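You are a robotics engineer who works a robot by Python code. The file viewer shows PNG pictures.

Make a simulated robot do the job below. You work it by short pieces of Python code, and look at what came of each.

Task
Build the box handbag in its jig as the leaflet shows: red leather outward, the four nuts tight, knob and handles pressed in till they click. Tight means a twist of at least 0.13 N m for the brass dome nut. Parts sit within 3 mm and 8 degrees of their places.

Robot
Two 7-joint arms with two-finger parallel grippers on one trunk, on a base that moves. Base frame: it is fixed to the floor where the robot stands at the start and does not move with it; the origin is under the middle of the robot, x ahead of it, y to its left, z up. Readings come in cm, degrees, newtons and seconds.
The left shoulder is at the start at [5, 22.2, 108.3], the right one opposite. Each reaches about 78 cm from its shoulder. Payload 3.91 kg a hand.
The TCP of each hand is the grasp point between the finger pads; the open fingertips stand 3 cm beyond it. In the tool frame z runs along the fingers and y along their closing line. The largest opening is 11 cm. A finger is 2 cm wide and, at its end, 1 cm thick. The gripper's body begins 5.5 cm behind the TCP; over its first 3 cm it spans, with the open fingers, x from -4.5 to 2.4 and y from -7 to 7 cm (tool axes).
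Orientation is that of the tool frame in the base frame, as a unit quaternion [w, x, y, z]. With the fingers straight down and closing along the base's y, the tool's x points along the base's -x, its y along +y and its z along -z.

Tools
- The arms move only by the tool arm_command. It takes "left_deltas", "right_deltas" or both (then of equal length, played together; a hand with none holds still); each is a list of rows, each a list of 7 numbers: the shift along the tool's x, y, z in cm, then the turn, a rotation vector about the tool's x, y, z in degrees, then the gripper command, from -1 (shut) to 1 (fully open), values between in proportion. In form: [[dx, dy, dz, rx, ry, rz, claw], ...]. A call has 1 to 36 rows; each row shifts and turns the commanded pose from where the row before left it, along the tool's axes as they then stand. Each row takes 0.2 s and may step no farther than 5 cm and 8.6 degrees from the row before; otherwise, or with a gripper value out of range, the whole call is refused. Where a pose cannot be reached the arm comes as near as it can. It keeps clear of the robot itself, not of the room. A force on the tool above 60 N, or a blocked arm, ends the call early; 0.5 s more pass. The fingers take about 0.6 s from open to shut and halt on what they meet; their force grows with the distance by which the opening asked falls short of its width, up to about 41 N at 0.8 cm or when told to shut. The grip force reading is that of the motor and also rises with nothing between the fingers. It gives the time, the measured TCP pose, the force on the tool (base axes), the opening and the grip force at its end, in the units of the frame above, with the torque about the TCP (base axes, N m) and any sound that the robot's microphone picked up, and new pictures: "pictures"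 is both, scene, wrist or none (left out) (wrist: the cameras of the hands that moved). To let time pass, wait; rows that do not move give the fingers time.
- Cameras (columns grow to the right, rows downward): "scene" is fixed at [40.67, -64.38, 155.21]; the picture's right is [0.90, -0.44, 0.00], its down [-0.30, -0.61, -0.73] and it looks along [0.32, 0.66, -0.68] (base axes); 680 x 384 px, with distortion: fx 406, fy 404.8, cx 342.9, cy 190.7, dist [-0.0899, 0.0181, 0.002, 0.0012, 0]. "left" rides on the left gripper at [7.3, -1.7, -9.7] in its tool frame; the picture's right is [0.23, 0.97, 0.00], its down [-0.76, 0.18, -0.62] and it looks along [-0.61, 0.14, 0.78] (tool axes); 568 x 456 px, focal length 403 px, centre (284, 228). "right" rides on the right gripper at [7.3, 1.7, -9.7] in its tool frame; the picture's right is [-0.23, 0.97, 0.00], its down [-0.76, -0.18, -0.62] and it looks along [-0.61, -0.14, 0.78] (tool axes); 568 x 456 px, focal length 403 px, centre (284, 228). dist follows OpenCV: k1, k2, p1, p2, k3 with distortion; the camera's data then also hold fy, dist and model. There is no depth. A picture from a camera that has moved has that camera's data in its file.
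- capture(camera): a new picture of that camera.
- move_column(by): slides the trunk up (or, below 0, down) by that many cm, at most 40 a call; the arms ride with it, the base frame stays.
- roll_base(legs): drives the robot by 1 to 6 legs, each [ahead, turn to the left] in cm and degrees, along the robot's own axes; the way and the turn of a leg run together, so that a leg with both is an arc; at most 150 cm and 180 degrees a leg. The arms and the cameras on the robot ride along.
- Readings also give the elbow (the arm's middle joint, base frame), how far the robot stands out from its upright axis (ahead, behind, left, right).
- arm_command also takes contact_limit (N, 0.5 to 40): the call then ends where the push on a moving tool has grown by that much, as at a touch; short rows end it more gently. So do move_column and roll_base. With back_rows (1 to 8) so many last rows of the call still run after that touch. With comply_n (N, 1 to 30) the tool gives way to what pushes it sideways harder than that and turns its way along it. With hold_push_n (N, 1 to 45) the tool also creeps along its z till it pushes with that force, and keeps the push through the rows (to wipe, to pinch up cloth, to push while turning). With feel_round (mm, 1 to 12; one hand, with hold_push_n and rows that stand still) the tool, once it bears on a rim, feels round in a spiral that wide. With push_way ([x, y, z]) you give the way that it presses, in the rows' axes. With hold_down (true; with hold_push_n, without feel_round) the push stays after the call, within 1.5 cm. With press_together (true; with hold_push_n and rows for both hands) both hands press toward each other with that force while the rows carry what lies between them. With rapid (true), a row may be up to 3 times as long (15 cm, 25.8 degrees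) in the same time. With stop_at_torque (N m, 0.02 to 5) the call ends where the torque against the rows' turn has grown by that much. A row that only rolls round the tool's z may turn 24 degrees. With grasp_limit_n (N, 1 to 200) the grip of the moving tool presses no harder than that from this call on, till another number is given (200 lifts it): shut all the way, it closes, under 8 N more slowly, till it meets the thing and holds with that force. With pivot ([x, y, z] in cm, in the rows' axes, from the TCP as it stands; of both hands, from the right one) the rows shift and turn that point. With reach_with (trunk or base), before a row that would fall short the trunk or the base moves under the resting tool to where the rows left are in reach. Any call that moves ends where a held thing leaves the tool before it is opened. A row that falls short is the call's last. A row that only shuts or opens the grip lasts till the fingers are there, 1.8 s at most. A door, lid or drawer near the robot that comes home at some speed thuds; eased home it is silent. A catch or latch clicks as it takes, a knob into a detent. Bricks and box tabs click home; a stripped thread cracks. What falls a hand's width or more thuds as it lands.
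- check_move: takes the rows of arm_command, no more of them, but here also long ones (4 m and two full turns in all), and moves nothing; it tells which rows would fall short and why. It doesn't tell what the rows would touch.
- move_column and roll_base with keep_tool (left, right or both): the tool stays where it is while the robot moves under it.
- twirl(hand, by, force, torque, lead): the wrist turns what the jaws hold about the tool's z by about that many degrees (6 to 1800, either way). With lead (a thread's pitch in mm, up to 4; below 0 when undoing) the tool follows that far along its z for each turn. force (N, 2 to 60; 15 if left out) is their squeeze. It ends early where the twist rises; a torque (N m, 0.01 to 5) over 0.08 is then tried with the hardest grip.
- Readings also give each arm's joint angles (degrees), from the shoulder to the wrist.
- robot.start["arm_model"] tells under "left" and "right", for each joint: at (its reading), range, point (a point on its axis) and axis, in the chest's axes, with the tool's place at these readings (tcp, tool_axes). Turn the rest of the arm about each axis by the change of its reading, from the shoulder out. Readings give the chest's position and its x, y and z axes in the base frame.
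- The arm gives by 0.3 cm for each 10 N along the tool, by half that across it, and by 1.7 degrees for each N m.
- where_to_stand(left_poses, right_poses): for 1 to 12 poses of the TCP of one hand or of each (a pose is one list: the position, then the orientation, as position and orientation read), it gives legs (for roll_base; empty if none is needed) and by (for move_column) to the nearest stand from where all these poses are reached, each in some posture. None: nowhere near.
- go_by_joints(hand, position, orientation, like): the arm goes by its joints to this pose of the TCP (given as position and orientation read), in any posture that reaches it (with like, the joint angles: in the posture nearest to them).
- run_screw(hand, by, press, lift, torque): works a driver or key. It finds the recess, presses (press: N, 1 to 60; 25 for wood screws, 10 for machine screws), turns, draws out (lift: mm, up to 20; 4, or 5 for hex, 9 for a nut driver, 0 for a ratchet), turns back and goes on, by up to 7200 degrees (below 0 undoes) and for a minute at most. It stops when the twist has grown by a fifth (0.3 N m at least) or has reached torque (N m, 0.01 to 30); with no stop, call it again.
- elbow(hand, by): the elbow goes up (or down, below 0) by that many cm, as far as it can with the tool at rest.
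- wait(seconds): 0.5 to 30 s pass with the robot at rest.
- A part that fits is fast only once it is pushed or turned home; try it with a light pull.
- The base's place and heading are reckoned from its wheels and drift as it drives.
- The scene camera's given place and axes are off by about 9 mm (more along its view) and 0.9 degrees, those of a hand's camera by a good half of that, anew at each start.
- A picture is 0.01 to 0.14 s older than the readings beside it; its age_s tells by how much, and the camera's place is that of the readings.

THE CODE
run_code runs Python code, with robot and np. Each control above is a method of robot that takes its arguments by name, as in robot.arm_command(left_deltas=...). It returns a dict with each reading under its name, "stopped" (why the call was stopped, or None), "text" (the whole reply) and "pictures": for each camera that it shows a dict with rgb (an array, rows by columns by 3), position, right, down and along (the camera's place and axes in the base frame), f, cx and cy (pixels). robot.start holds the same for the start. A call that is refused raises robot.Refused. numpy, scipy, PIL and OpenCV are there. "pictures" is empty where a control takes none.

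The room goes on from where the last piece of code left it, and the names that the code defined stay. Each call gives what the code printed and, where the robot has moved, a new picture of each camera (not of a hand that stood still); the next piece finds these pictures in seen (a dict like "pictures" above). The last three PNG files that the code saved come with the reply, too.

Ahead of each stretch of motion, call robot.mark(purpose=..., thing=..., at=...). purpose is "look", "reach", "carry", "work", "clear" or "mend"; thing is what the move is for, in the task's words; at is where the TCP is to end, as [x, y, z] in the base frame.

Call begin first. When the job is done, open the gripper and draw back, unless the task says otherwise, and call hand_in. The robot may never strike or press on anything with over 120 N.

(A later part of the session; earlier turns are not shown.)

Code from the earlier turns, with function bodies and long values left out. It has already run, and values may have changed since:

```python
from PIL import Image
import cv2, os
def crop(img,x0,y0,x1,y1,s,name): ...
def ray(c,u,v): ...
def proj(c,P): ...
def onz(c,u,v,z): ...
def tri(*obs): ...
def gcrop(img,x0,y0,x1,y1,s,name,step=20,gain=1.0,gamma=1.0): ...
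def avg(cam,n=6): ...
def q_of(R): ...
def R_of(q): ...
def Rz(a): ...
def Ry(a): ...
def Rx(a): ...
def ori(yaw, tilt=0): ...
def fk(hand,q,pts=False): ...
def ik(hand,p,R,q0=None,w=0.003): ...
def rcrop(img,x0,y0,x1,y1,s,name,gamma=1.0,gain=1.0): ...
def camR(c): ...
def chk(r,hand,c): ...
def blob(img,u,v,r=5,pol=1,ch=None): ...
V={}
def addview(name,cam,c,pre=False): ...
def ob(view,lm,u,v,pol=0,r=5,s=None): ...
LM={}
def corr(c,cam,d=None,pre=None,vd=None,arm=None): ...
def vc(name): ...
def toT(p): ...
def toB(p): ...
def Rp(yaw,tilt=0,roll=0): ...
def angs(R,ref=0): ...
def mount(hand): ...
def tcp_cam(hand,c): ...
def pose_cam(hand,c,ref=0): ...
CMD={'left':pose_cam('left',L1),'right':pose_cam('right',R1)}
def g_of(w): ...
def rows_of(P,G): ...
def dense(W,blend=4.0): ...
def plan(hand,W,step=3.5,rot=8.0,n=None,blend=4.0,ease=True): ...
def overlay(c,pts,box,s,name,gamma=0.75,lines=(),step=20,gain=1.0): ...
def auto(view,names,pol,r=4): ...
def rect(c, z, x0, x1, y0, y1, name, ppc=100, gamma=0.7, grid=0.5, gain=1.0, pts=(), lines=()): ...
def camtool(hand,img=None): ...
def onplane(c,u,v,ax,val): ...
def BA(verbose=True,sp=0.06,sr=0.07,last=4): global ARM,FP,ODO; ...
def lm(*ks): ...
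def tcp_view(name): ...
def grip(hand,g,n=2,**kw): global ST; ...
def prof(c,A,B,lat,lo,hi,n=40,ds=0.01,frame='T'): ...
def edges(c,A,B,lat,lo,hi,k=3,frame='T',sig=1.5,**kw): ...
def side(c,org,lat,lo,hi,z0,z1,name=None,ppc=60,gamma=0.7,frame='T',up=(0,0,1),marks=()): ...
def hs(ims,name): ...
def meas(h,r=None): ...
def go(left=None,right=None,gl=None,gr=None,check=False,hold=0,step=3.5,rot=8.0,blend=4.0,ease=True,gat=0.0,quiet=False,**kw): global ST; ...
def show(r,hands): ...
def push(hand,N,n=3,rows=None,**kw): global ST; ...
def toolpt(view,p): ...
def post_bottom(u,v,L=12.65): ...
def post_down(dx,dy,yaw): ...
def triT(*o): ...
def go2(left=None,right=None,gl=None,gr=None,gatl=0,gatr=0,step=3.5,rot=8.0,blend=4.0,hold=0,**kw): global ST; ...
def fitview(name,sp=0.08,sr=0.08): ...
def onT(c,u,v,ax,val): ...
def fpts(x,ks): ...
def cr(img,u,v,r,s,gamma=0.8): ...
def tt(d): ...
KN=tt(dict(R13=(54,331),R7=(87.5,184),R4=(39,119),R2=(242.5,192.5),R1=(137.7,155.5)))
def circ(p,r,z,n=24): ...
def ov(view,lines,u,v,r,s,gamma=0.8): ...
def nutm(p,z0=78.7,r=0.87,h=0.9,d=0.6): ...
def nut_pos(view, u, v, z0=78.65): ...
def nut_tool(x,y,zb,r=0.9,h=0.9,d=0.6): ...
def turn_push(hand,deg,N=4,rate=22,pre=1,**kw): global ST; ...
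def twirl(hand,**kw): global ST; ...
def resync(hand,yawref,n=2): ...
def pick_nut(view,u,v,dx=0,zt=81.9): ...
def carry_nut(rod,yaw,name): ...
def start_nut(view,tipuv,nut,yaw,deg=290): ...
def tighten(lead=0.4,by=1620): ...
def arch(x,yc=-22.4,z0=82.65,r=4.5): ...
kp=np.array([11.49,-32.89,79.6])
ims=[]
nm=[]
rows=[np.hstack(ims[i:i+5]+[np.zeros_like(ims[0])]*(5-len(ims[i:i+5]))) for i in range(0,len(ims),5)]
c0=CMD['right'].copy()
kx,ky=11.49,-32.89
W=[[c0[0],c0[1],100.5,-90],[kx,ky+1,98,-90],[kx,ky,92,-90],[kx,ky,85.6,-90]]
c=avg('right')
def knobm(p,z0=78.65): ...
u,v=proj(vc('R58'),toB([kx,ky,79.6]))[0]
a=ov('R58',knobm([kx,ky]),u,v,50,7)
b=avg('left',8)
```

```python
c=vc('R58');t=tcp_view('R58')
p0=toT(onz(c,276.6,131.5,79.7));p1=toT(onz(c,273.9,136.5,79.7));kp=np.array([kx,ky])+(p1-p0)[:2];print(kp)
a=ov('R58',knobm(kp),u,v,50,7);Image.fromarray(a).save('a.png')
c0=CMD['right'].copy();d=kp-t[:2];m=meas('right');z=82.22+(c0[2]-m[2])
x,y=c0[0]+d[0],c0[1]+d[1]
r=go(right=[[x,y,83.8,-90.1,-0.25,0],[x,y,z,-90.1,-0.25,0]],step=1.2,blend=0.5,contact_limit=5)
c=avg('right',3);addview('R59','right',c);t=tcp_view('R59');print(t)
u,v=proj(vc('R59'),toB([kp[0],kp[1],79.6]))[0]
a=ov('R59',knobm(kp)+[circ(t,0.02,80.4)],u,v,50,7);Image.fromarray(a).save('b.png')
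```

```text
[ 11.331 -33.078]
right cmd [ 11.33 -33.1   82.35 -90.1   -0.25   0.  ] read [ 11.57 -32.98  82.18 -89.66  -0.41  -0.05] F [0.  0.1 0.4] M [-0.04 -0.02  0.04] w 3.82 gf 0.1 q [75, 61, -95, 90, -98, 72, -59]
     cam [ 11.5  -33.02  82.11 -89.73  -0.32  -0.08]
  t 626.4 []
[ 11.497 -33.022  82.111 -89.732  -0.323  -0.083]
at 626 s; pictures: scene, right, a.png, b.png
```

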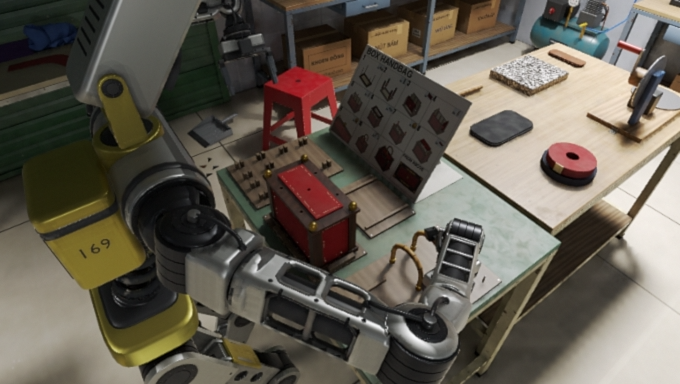

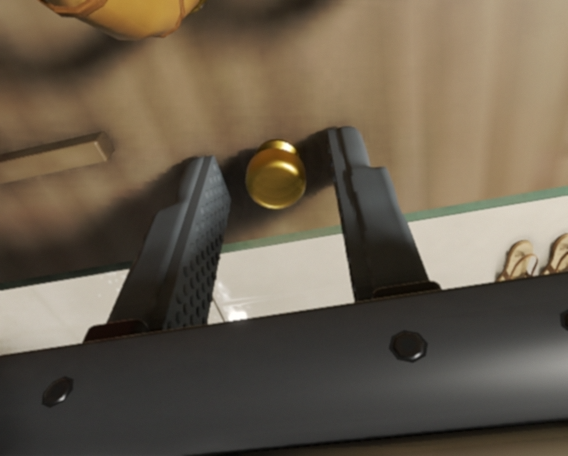

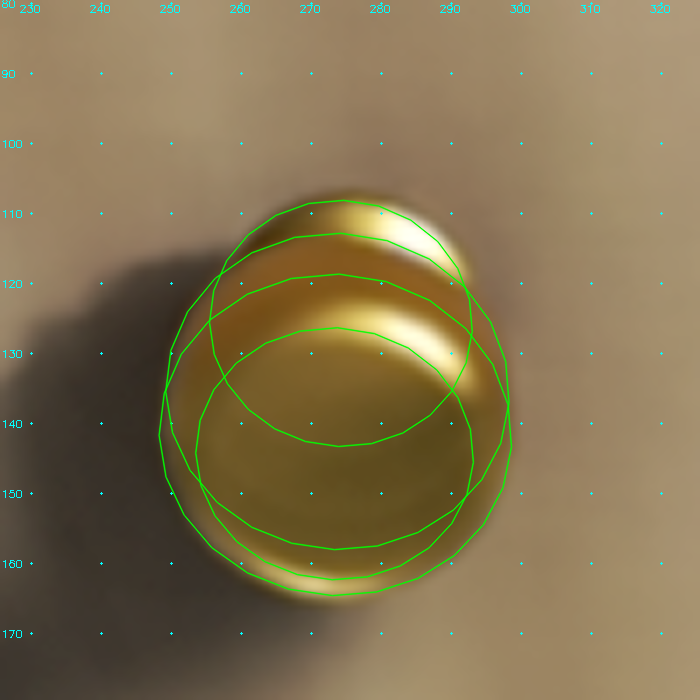

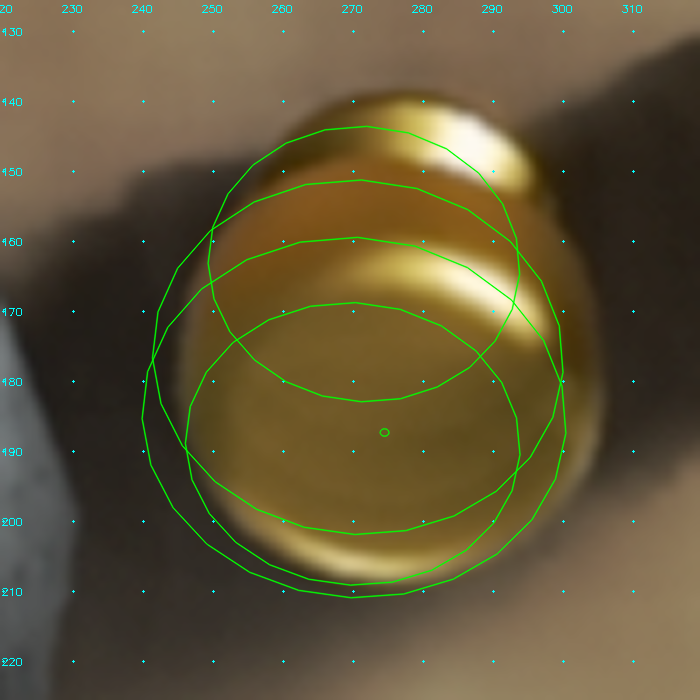

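```python
r=grip('right',-1,3)
c=avg('right',4);addview('R60','right',c);t60=tcp_view('R60');print(t60,meas('right'))
c0=CMD['right'].copy()
W=[[c0[0],c0[1],93,-90.1,-0.25,0],[c0[0]-1,c0[1]+4,101,-90,0,0],[0.04,0.15,101.5,-90,0,0],[0.04,0.15,99.9,-90,0,0]]
P=go(right=W,check=True,blend=[3,4,1])
robot.mark(purpose='carry',thing='knob',at=toB([0.02,0.2,97]).round(1).tolist())
r=go(right=W,blend=[3,4,1])
c=avg('right',6);addview('R61','right',c);print(tcp_view('R61'))
hs([cr(V[k]['c']['rgb'],275,155,60,5) for k in('R60','R61')],'a.png')
b=avg('left',12);addview('L45','left',b);gcrop(b['rgb'],195,225,265,295,12,'b.png',step=10,gamma=0.8)
```

```text
right cmd [ 11.33 -33.1   82.35 -90.1   -0.25   0.  ] read [ 11.57 -32.98  82.16 -89.66  -0.41  -0.05] F [-0.4  0.6 -0.1] M [ 0.01  0.01 -0.03] w 1.78 gf 41.5 q [75, 61, -95, 90, -98, 72, -59]
     cam [ 11.5  -33.02  82.1  -89.73  -0.32  -0.09]
  t 627.3 []
[ 11.496 -33.022  82.102 -89.73   -0.322  -0.091] [ 11.522 -33.007  82.122 -89.707  -0.353  -0.077]
rows 17 every row is in reach
right cmd [  0.04   0.15  99.9  -90.     0.     0.  ] read [  0.28   0.33  99.88 -89.75   0.15  -0.17] F [ 0.6 -0.6 -0.2] M [-0.   -0.01 -0.01] w 1.76 gf 40.7 q [95, 19, -87, 112, -84, 93, 4]
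     cam [ -0.01   0.32  99.92 -89.88   0.13  -0.01]
  t 631.1 []
[ -0.006   0.318  99.917 -89.877   0.134  -0.014]
at 631 s; pictures: scene, right, a.png, b.png
```

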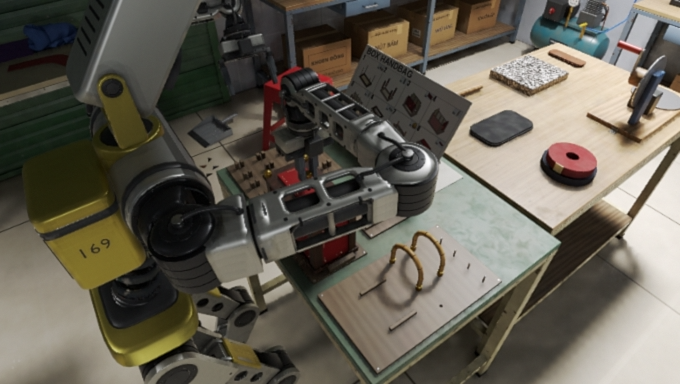

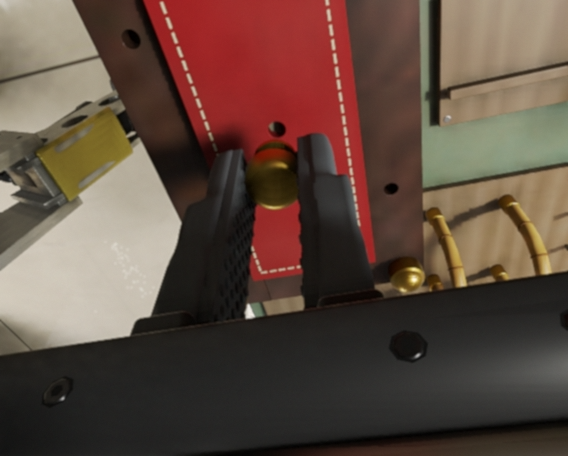

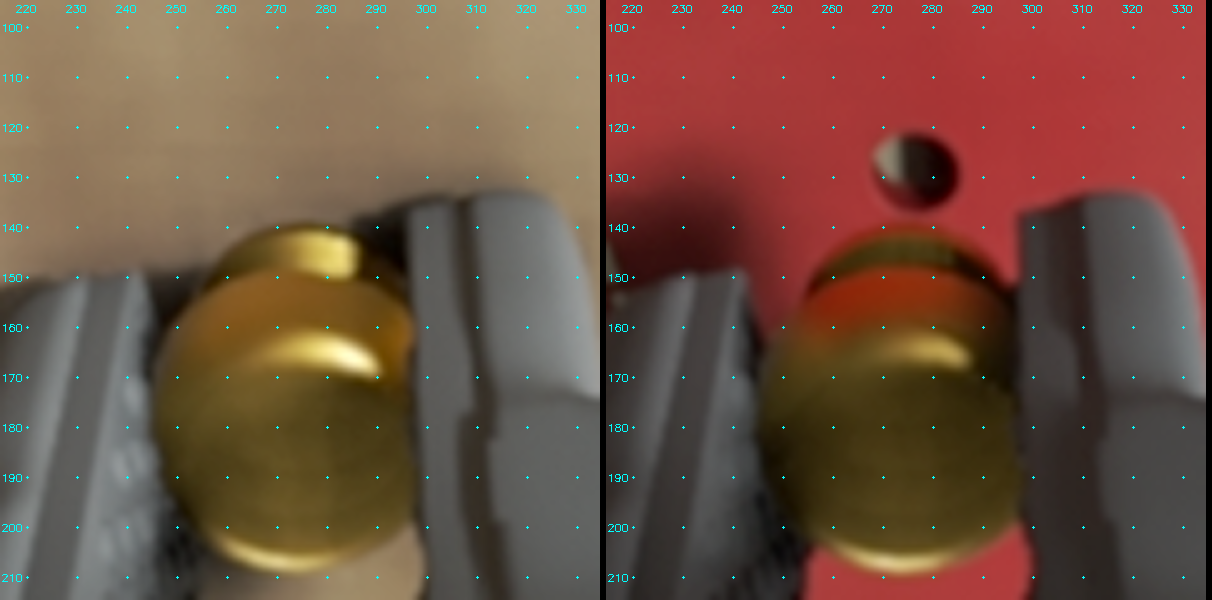

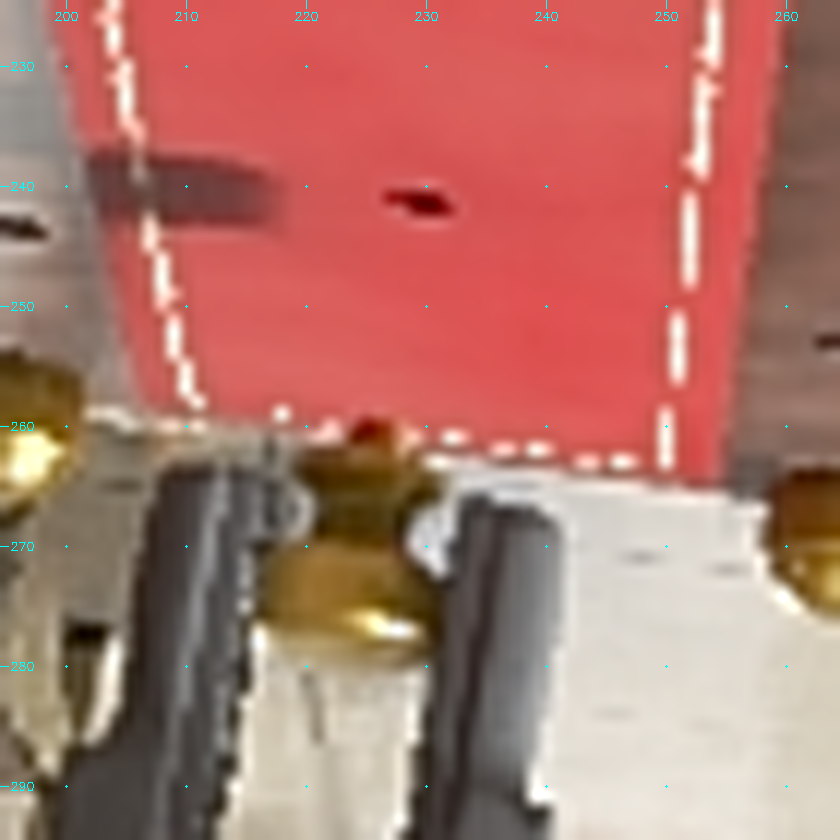

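```python
ct=camtool('right',V['R61']['c']['rgb'])
def circ_t(x,y,r,z,n=36): return [[x+r*np.cos(a),y+r*np.sin(a),z] for a in np.linspace(0,2*np.pi,n+1)]
def knob_t(x,y,zb): return [circ_t(x,y,0.8,zb-0.02),circ_t(x,y,1.0,zb-1.0),circ_t(x,y,1.0,zb-1.6),circ_t(x,y,0.78,zb-1.78)]
ims=[]
for kx_,ky_ in[(0.04,0.0),(0.08,0.02)]:
    q=proj(ct,np.vstack(knob_t(kx_,ky_,3.47)));print(q.min(0),q.max(0))
    ims.append(ov(ct,knob_t(kx_,ky_,3.47),275,165,50,6))
hs(ims,'a.png')
c=vc('R61');hole=toT(onz(c,276.5,129.0,93.42));print(hole,toolpt('R61',[0.06,0.0,3.9]))
for (u,v) in [(131,39),(391,188)]:
    uv=blob(c['rgb'],u,v,12 if u<200 else 9,-1);print(toT(onz(c,*uv,92.8)))
print([edges(c,[x,2,92.8],[x,4,92.8],[1,0,0],-0.3,0.3,k=1) for x in(-6.1,)],[edges(c,[x,-3,92.8],[x,-5,92.8],[1,0,0],-0.3,0.3,k=1) for x in(6.1,)])
print([edges(c,[x,1,93.42],[x,3,93.42],[1,0,0],-0.3,0.3,k=2) for x in(-2.8,2.8)])
rect(c,93.42,-7,7,-12,8,'b.png',ppc=55,grid=1)
cL=vc('L45');print(toT(onT(cL,229.4,241.3,1,0.2)) if 0 else onT(cL,229.4,241.3,1,0.2),onT(cL,225.6,259.7,1,0.3),onT(cL,225.2,263.5,1,0.3))
```

```text
[243.549 139.196] [304.671 208.202]
[243.784 138.037] [305.032 207.169]
[-0.067  0.12  93.42 ] [-0.007  0.369 96.017]
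[-4.582  4.672 92.8  ]
[ 4.527 -4.382 92.8  ]
[[(-0.07, -10.5)]] [[(-0.1, 9.9)]]
[[(-0.15, 16.3), (-0.01, -16.2)], [(-0.12, 17.7), (0.0, -17.7)]]
[ 0.044  0.2   93.57 ] [-0.018  0.3   95.962] [ 0.013  0.3   96.432]
at 631 s; pictures: a.png, b.png
```

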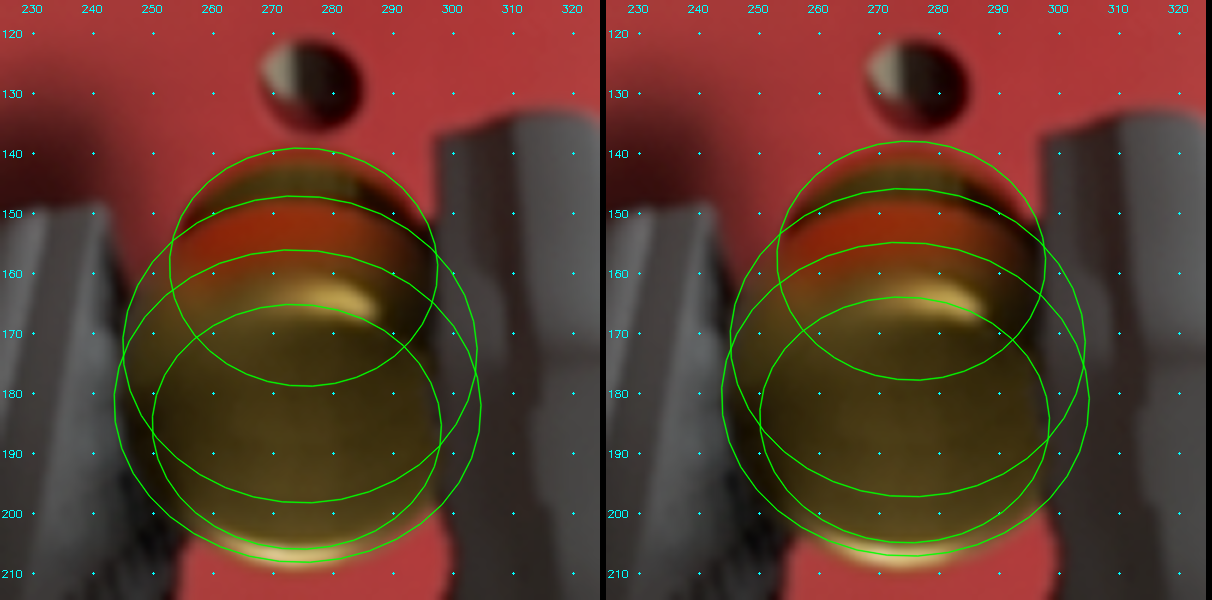

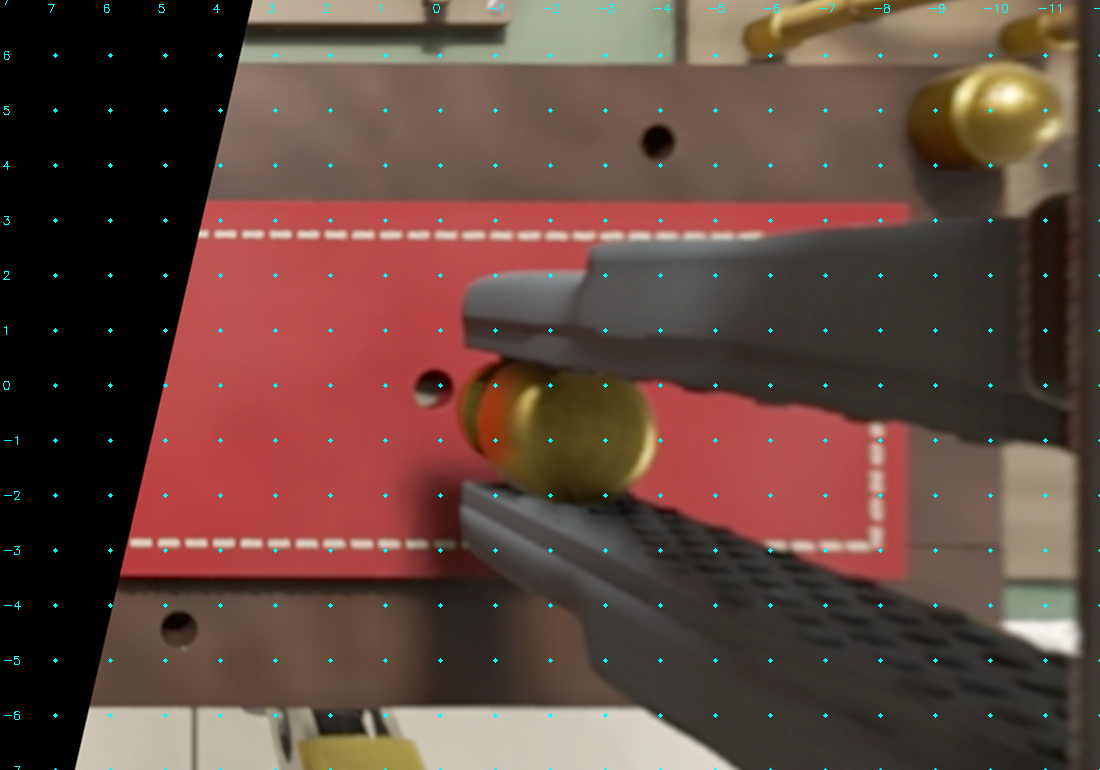

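```python
c0=CMD['right'].copy();x,y=c0[0]-0.02,c0[1]-0.13
r=go(right=[[x,y,98.9,-90,-0.1,0],[x,y,97.8,-90,-0.1,0]],step=0.8,blend=0.3,contact_limit=3)
c=avg('right',6);addview('R62','right',c);t=tcp_view('R62');print(t)
c=vc('R62');print('peg',toolpt('R62',[0.03,0.0,3.9]))
for P in [(-4.6,4.65,92.8),(4.55,-4.38,92.8)]:
    u,v=proj(c,toB(P))[0];uv=blob(c['rgb'],u,v,13 if u<200 else 9,-1);print(np.round(uv,1),toT(onz(c,*uv,92.8)))
print([edges(c,[x,1,93.42],[x,3,93.42],[1,0,0],-0.3,0.3,k=2) for x in(-2.8,2.8)])
b=avg('left',12);addview('L46','left',b);gcrop(b['rgb'],205,225,255,275,16,'b.png',step=5,gamma=0.8)
```

```text
right cmd [  0.02   0.02  97.8  -90.    -0.1    0.  ] read [  0.04  -0.01  97.57 -89.75   0.15  -0.17] F [-0.6 -0.   0.3] M [-0.01 -0.04 -0.02] w 1.76 gf 41.0 q [93, 20, -89, 113, -87, 91, 4]
     cam [ -0.07  -0.03  97.63 -89.83   0.07   0.  ]
  t 632.3 []
[ -0.068  -0.027  97.629 -89.833   0.075   0.004]
peg [-0.068 -0.002 93.729]
[110.8  43.8] [-4.538  4.675 92.8  ]
[403.  210.1] [ 4.549 -4.365 92.8  ]
[[(-0.12, 18.9), (0.01, -18.9)], [(-0.1, 21.0), (0.02, -20.4)]]
at 632 s; pictures: scene, right, b.png
```

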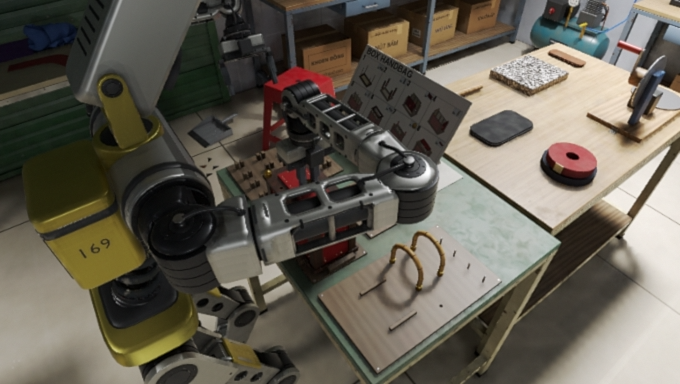

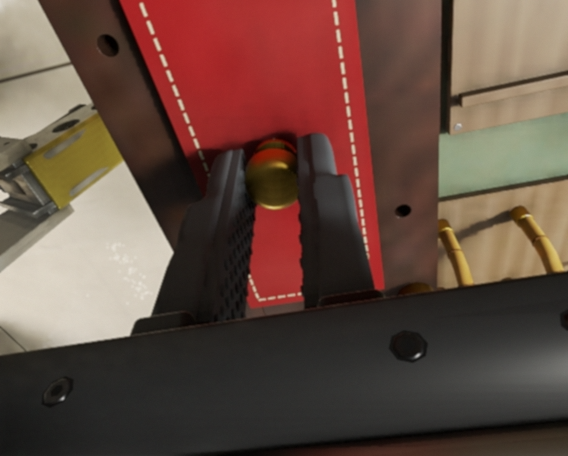

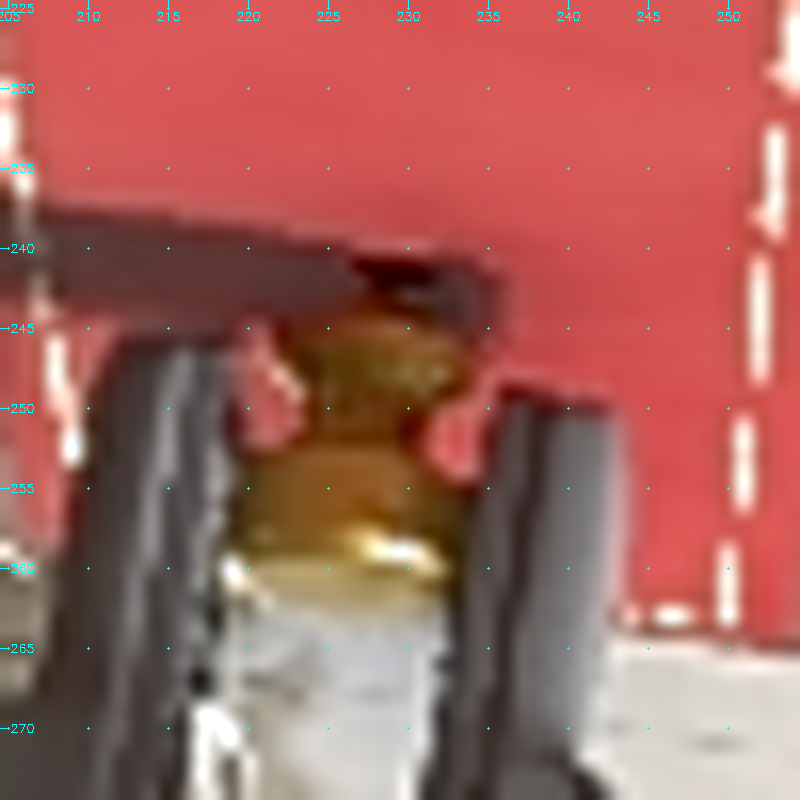

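```python
c0=CMD['right'].copy();x,y=c0[0]+0.06,c0[1]+0.09
robot.mark(purpose='work',thing='knob',at=toB([x,y,96.9]).round(1).tolist())
r=go(right=[[x,y,c0[2]-0.05,-90,-0.1,0],[x,y,97.0,-90,-0.1,0]],step=0.15,blend=0.02,ease=False,contact_limit=3)
print([l for l in r['text'].split('\n') if 'sound' in l or 'click' in l])
r=push('right',22,3,feel_round=3)
print([l for l in r['text'].split('\n') if not l.startswith(('left','right_pos','right_ori','right_el','trunk','robot x','stands','chest'))])
c=avg('right',6);addview('R63','right',c);t=tcp_view('R63');print(t)
hs([cr(V[k]['c']['rgb'],275,165,60,5) for k in('R62','R63')],'a.png')
b=avg('left',12);addview('L47','left',b);gcrop(b['rgb'],205,225,255,275,16,'b.png',step=5,gamma=0.8)
```

```text
right cmd [  0.08   0.11  97.03 -90.    -0.1    0.  ] read [  0.35   0.08  97.   -89.75   0.15  -0.17] F [-0.4 -1.3 -0.5] M [-0.02 -0.01  0.  ] w 1.76 gf 41.3 q [92, 20, -90, 113, -88, 90, 4]
     cam [  0.1    0.05  97.04 -89.72   0.1   -0.06]
  t 634.1 ['heard: snap', "stopped in row 6 (right hand): the force on the tool changed by as much as was asked; the commanded pose now lies on the row's line, as far along as the tool got"]
[]
right cmd [  0.25  -0.1   96.95 -90.41  -1.73  -0.01] read [  0.36  -0.14  97.1  -90.4   -1.7    0.03] F [-2.6 -2.8  0.1] M [-0.01  0.08  0.03] w 1.76 gf 41.1 q [91, 21, -89, 114, -88, 89, 3]
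     cam [  0.18  -0.08  96.87 -90.42  -1.75  -0.03]
  t 645.2 ['the right tool went since the first touch: [0.12, -0.17, -0.02]', 'stopped in row 3 (right hand): it sank and bears again, or is held from two sides; the commanded pose is now the measured one']
  moved [ 0.06 -0.16 -0.08 -0.68 -1.85  0.09]
['time: 645.2', 'right_ft_force: [-2.2, -3.1, 0.1]', 'right_mean force: [-0.82, 0.22, 8.08]', 'right_moment: [-0.02, 0.08, 0.03]', 'right_grip_width: 1.76', 'right_grip_force: 41.1', 'right_joint angles: [91.1, 21.0, -88.8, 113.6, -88.5, 89.3, 3.4]', "right joints allow a turn about the tool's z of: [170.0, -170.0]", 'the right tool went since the first touch: [0.12, -0.17, -0.02]', 'stopped in row 3 (right hand): it sank and bears again, or is held from two sides; the commanded pose is now the measured one']
[  0.184  -0.078  96.873 -90.42   -1.746  -0.029]
at 645 s; pictures: scene, right, a.png, b.png
```

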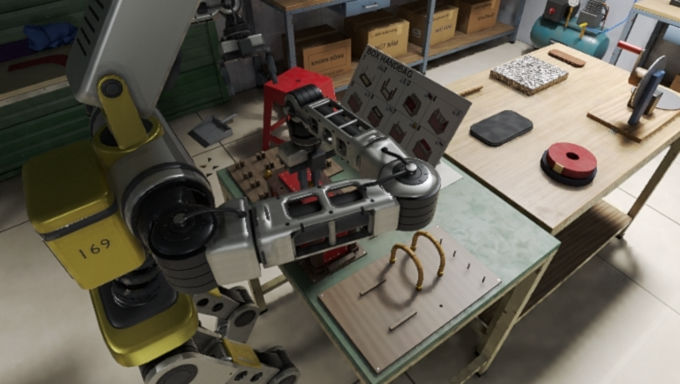

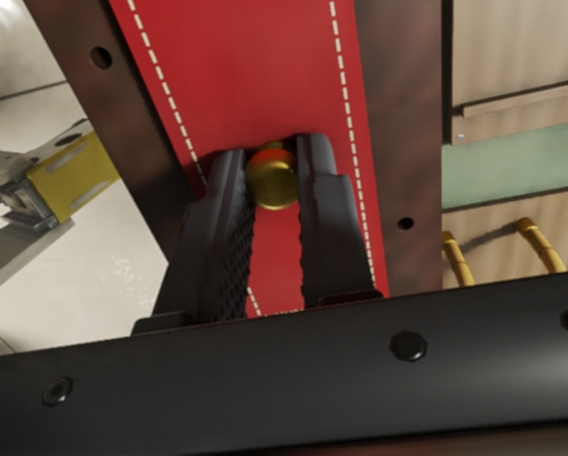

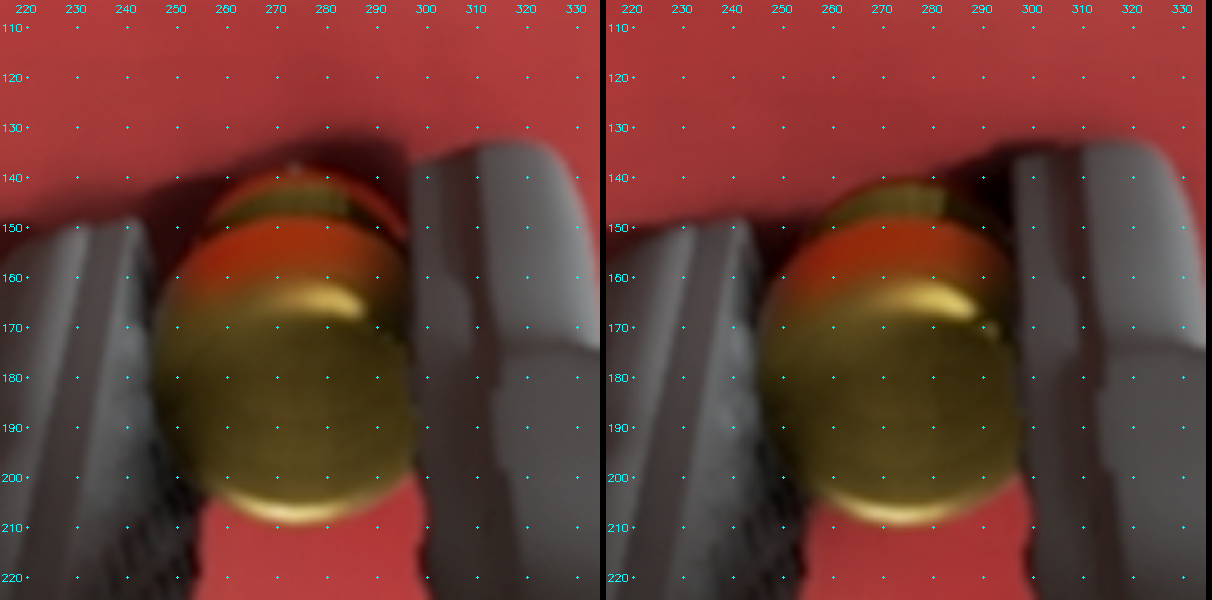

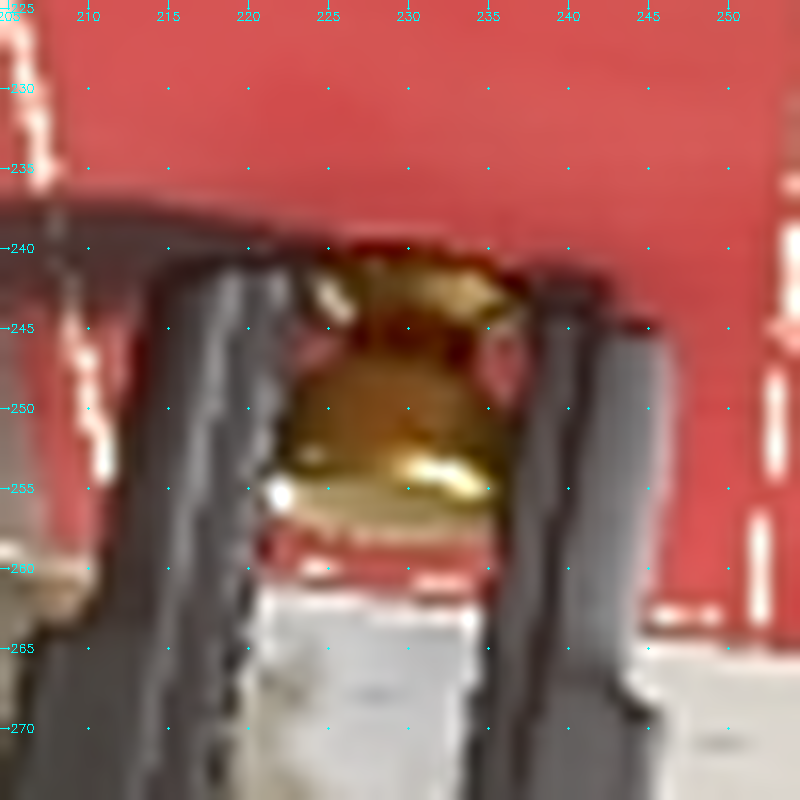

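```python
for k in ['R62','R63']:
    c=vc(k);print(k)
    for P in [(-4.6,4.65,92.8),(4.55,-4.38,92.8)]:
        u,v=proj(c,toB(P))[0];uv=blob(c['rgb'],u,v,13 if u<200 else 9,-1);print(np.round(uv,1),toT(onz(c,*uv,92.8)))
    print([edges(c,[x,1,93.42],[x,3,93.42],[1,0,0],-0.4,0.4,k=2) for x in(-2.8,2.8)],edges(c,[-1.8,-7.9,93.42],[-0.6,-7.9,93.42],[0,1,0],-0.5,0.5,k=2))
for k in ['L44','L46','L47']:
    c=vc(k);im=c['rgb']
    hh=[blob(im,u,v,4,-1) for u,v in [(188,216.5),(269.7,228.5),(264.7,253.2),(195.7,243.3)]]
    print(k,[toT(onz(c,u,v,92.8))[:2].round(2) for u,v in hh],edges(c,[-2,0,92.8],[2,0,92.8],[0,1,0],6.6,11.5,k=3))
gcrop(V['L47']['c']['rgb'],150,170,310,300,7,'b.png',step=10,gamma=0.8)
```

```text
R62
[110.8  43.8] [-4.538  4.675 92.8  ]
[403.  210.1] [ 4.549 -4.365 92.8  ]
[[(-0.12, 18.9), (0.01, -18.9)], [(-0.1, 21.0), (0.02, -20.4)]] [(-0.11, 8.8), (0.09, -9.0)]
R63
[103.9  56.3] [-4.365  4.601 92.8  ]
[405.6 223. ] [ 4.66  -4.325 92.8  ]
[[(0.13, 18.4), (0.26, -18.5)], [(0.1, 20.4), (0.22, -20.2)]] [(-0.04, 10.1), (0.14, -4.1)]
L44 [array([-4.66,  4.26]), array([4.62, 4.25]), array([ 4.58, -4.79]), array([-4.63, -4.77])] [(6.97, -5.9), (8.24, 4.0), (10.89, -3.2)]
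L46 [array([-4.65,  4.27]), array([4.61, 4.27]), array([ 4.59, -4.79]), array([-4.61, -4.76])] [(6.97, -5.7), (8.24, 3.9), (10.89, -3.2)]
L47 [array([-4.64,  4.22]), array([4.61, 4.28]), array([ 4.64, -4.77]), array([-4.62, -4.76])] [(6.9, -5.4), (8.17, 3.6), (10.88, -3.1)]
at 645 s; pictures: b.png
```

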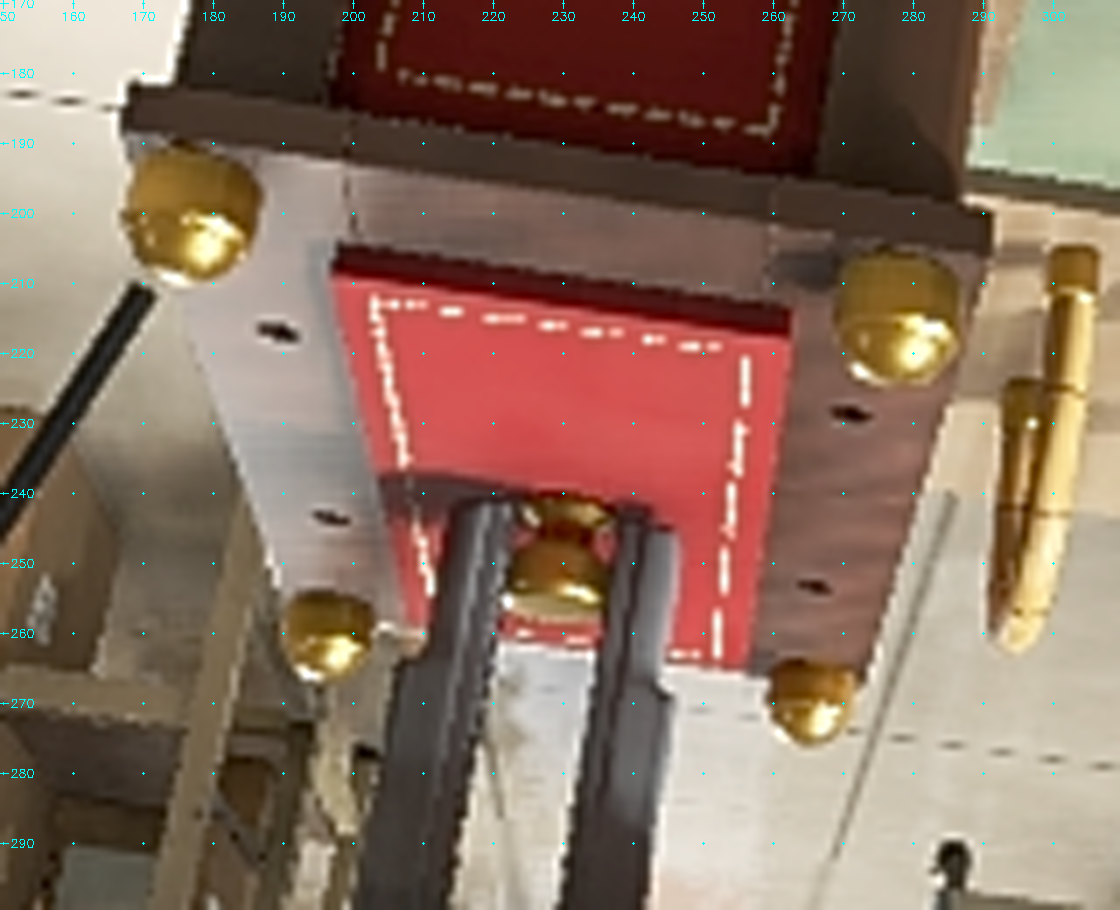

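```python
print({k:np.round(v,2).tolist() for k,v in LM.items()})
J=np.array([toT(LM[k]) for k in('jNL','jNR','jFL','jFR')]);print(J.round(2),J.mean(0))
for k in ['L44','L46','L47']: print(k,toT(vc(k)['position']).round(3),vc(k)['along'].round(4))
for k in ['L44','L46','L47']:
    im=V[k]['c']['rgb'];print(k,[np.round(blob(im,u,v,5,-1),2).tolist() for u,v in [(188.5,216.5),(270.2,228.5),(265.2,253.2),(196.2,243.3)]])
hs([cr(V[k]['c']['rgb'],270,120,90,3) for k in('L44','L47')],'a.png')
Image.fromarray(V['L47']['c']['rgb']).resize((1136,912)).save('b.png')
```

```text
{'botFL': [67.4, 10.05, 79.72], 'botFR': [70.17, -9.73, 79.7], 'botNL': [57.51, 8.68, 79.71], 'botNR': [60.19, -11.11, 79.71], 'fFL': [85.25, 12.44, 80.35], 'fFR': [88.06, -7.34, 80.33], 'fNL': [75.35, 11.04, 80.36], 'fNR': [78.15, -8.71, 80.36], 'fhFL': [85.63, 6.94, 80.34], 'fhFR': [86.86, -1.95, 80.35], 'fhNL': [76.52, 5.66, 80.35], 'fhNR': [77.77, -3.23, 80.35], 'jFL': [69.18, 12.33, 78.41], 'jFR': [72.58, -11.35, 78.39], 'jNL': [55.33, 10.35, 78.44], 'jNR': [58.64, -13.39, 78.42], 'lid': [70.02, -26.11, 80.69], 'p1': [90.06, -17.87, 91.08], 'p2': [90.68, -22.28, 91.09], 'p3': [91.31, -26.74, 91.08], 'p4': [91.93, -31.16, 91.08], 'rFR': [81.38, 18.43, 78.45], 'rNL': [52.23, 34.24, 78.44], 'rNR': [54.97, 14.61, 78.44], 'rodFL': [67.43, 10.04, 93.64], 'rodFR': [70.17, -9.71, 93.66], 'rodNL': [57.53, 8.63, 93.66], 'rodNR': [60.2, -11.12, 93.66], 'sFR': [90.35, -5.73, 78.45], 'tFL': [92.85, -12.88, 78.45], 'tFR': [95.6, -32.45, 78.45], 'tNL': [58.48, -17.66, 78.48], 'tNR': [61.19, -37.27, 78.44]}
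[[ -6.91  12.24  78.44]
 [ -6.99 -11.72  78.42]
 [  7.08  12.25  78.41]
 [  7.11 -11.67  78.39]] [ 0.071  0.276 78.417]
L44 [  3.563  46.652 109.823] [ 0.187 -0.907 -0.378]
L46 [  3.573  46.651 109.813] [ 0.187 -0.907 -0.378]
L47 [  3.427  46.691 109.873] [ 0.187 -0.906 -0.379]
L44 [[187.99, 216.67], [270.01, 228.55], [264.7, 253.16], [196.01, 243.45]]
L46 [[188.07, 216.75], [269.9, 228.57], [264.73, 253.25], [196.05, 243.49]]
L47 [[189.32, 217.02], [270.88, 228.6], [265.87, 253.31], [196.91, 243.59]]
at 645 s; pictures: a.png, b.png
```

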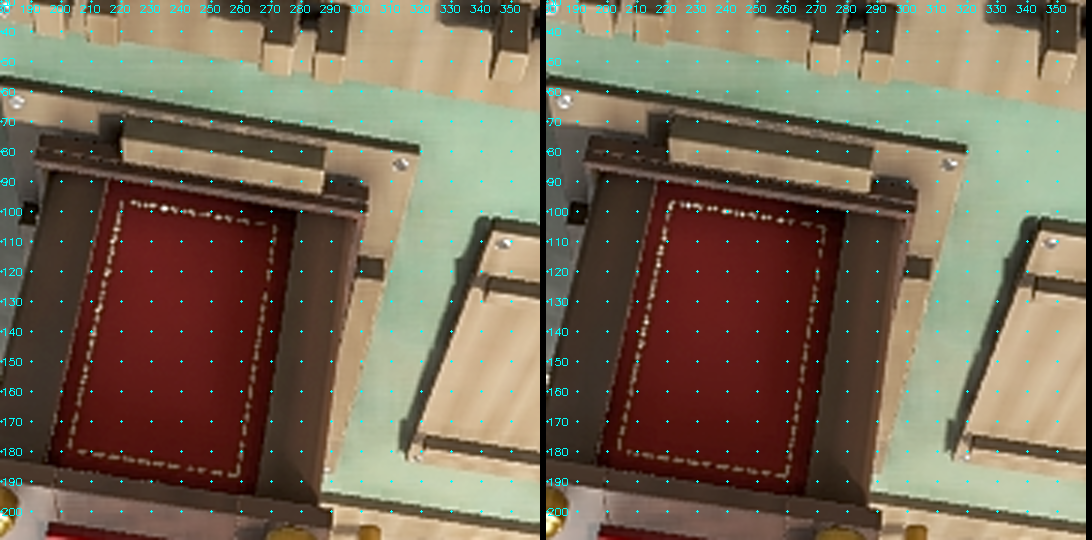

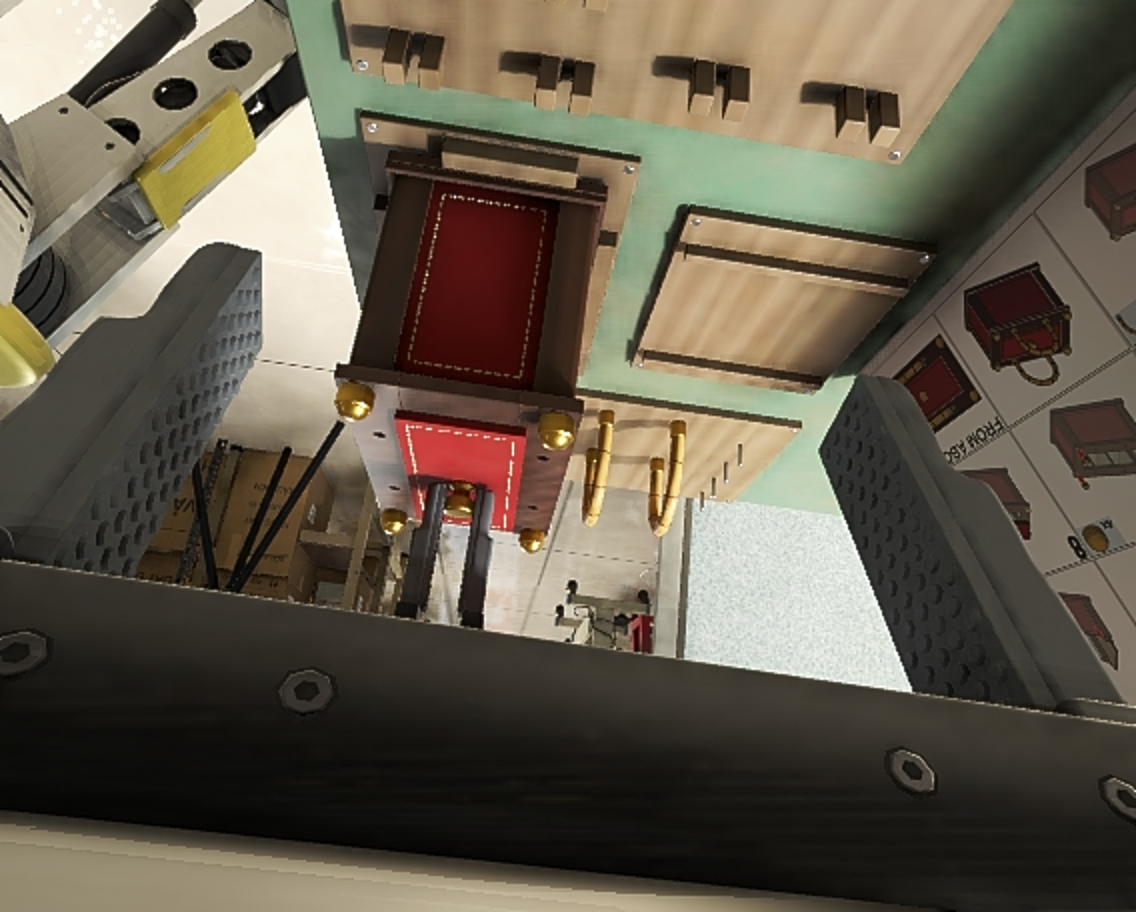

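```python
c0=CMD['right'].copy();print(c0)
r=go(right=[c0+[-0.08,0.08,0.35,0,0,0]],step=0.18,ease=False,hold=2,contact_limit=8)
b=avg('left',10);addview('L48','left',b)
c=avg('right',4);addview('R64','right',c);print(tcp_view('R64'))
hs([cr(V[k]['c']['rgb'],230,232,42,7) for k in('L47','L48')],'a.png')
print(r['right_mean force'])
```

```text
[  0.247  -0.101  96.952 -90.412  -1.731  -0.007]
right cmd [  0.17  -0.02  97.3  -90.41  -1.73  -0.01] read [  0.37   0.03  97.25 -90.39  -1.69   0.2 ] F [ 0.2  0.4 -1.3] M [-0.01 -0.03  0.02] w 1.76 gf 40.8 q [91, 21, -89, 114, -88, 90, 4]
     cam [  0.05   0.08  97.23 -90.47  -1.73   0.25]
  t 646.3 []
[  0.054   0.076  97.226 -90.471  -1.731   0.248]
[0.15, 0.78, -1.04]
at 646 s; pictures: scene, a.png
```

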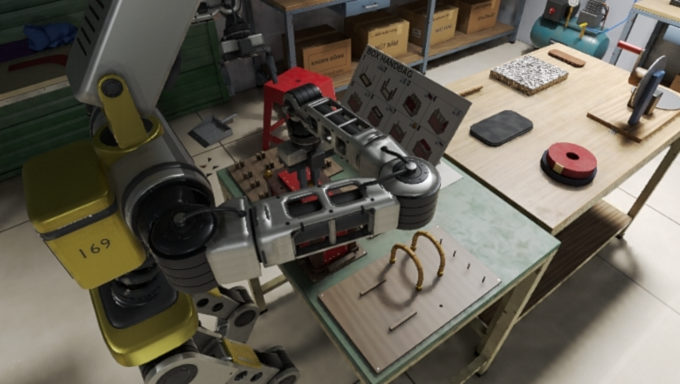

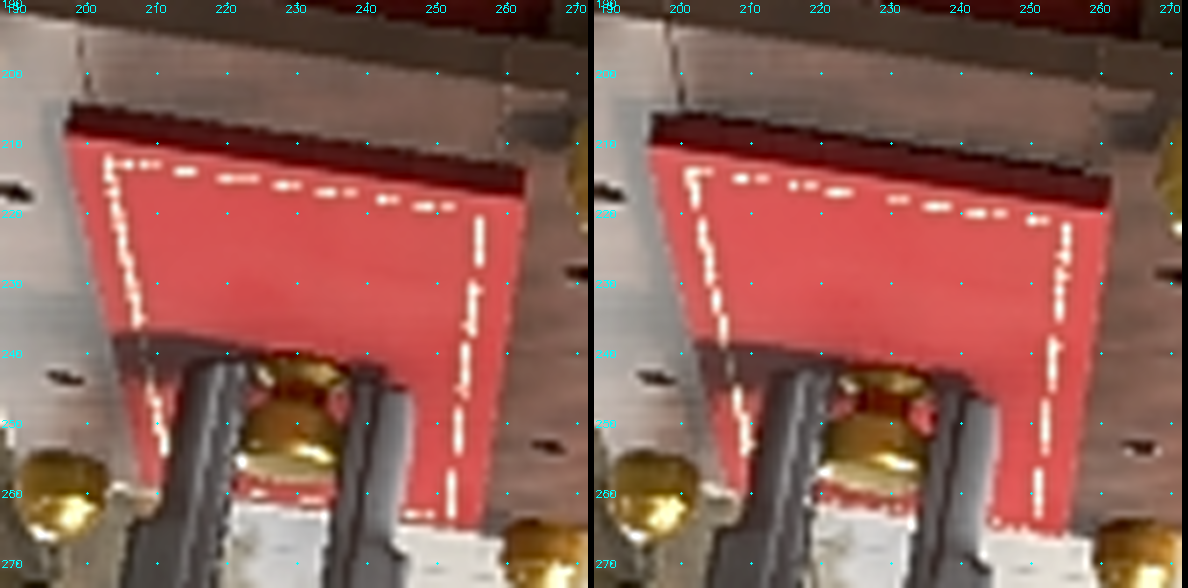

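```python
c0=CMD['right'].copy()
r=go(right=[c0+[0,0,-0.55,0,0,0]],step=0.14,ease=False,contact_limit=5)
b=avg('left',10);addview('L49','left',b)
hs([cr(V[k]['c']['rgb'],230,232,42,7) for k in('L44','L49')],'a.png')
# stored views of the handles: refine their places
def handlem(x,yc,z0=82.65,zf=78.65,r=4.5,t=0.0):
    return [[toB([x+t,yc+r,zf])]+[toB([x+t,yc+r*np.cos(a),z0+r*np.sin(a)]) for a in np.linspace(0,np.pi,30)]+[toB([x+t,yc-r,zf])]]
ims=[]
for k in ['R40','R50','R51','R61']:
    c=vc(k);im=c['rgb'].copy()
    for x in(10.4,16.9):
        for L in handlem(x,-22.4)+[circ([x,-22.4+s*4.5],0.65,78.65) for s in(-1,1)]:
            L=np.array(L)
            if ((L-c['position'])@c['along']).min()<1: continue
            cv2.polylines(im,[(proj(c,L)*8).round().astype(np.int32)],False,(0,255,0),1,cv2.LINE_AA,3)
    ims.append(im)
Image.fromarray(np.vstack([np.hstack(ims[:2]),np.hstack(ims[2:])])).save('b.png')
```

```text
right cmd [  0.17  -0.02  97.04 -90.41  -1.73  -0.01] read [  0.21  -0.05  97.04 -90.23  -1.69   0.2 ] F [ 0.3 -0.7  0.2] M [ 0.    0.   -0.03] w 1.76 gf 41.2 q [91, 21, -89, 114, -89, 89, 4]
     cam [  0.06   0.01  97.03 -90.34  -1.7    0.09]
  t 647.8 ["stopped in row 4 (right hand): the force on the tool changed by as much as was asked; the commanded pose now lies on the row's line, as far along as the tool got"]
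at 648 s; pictures: scene, a.png, b.png
```

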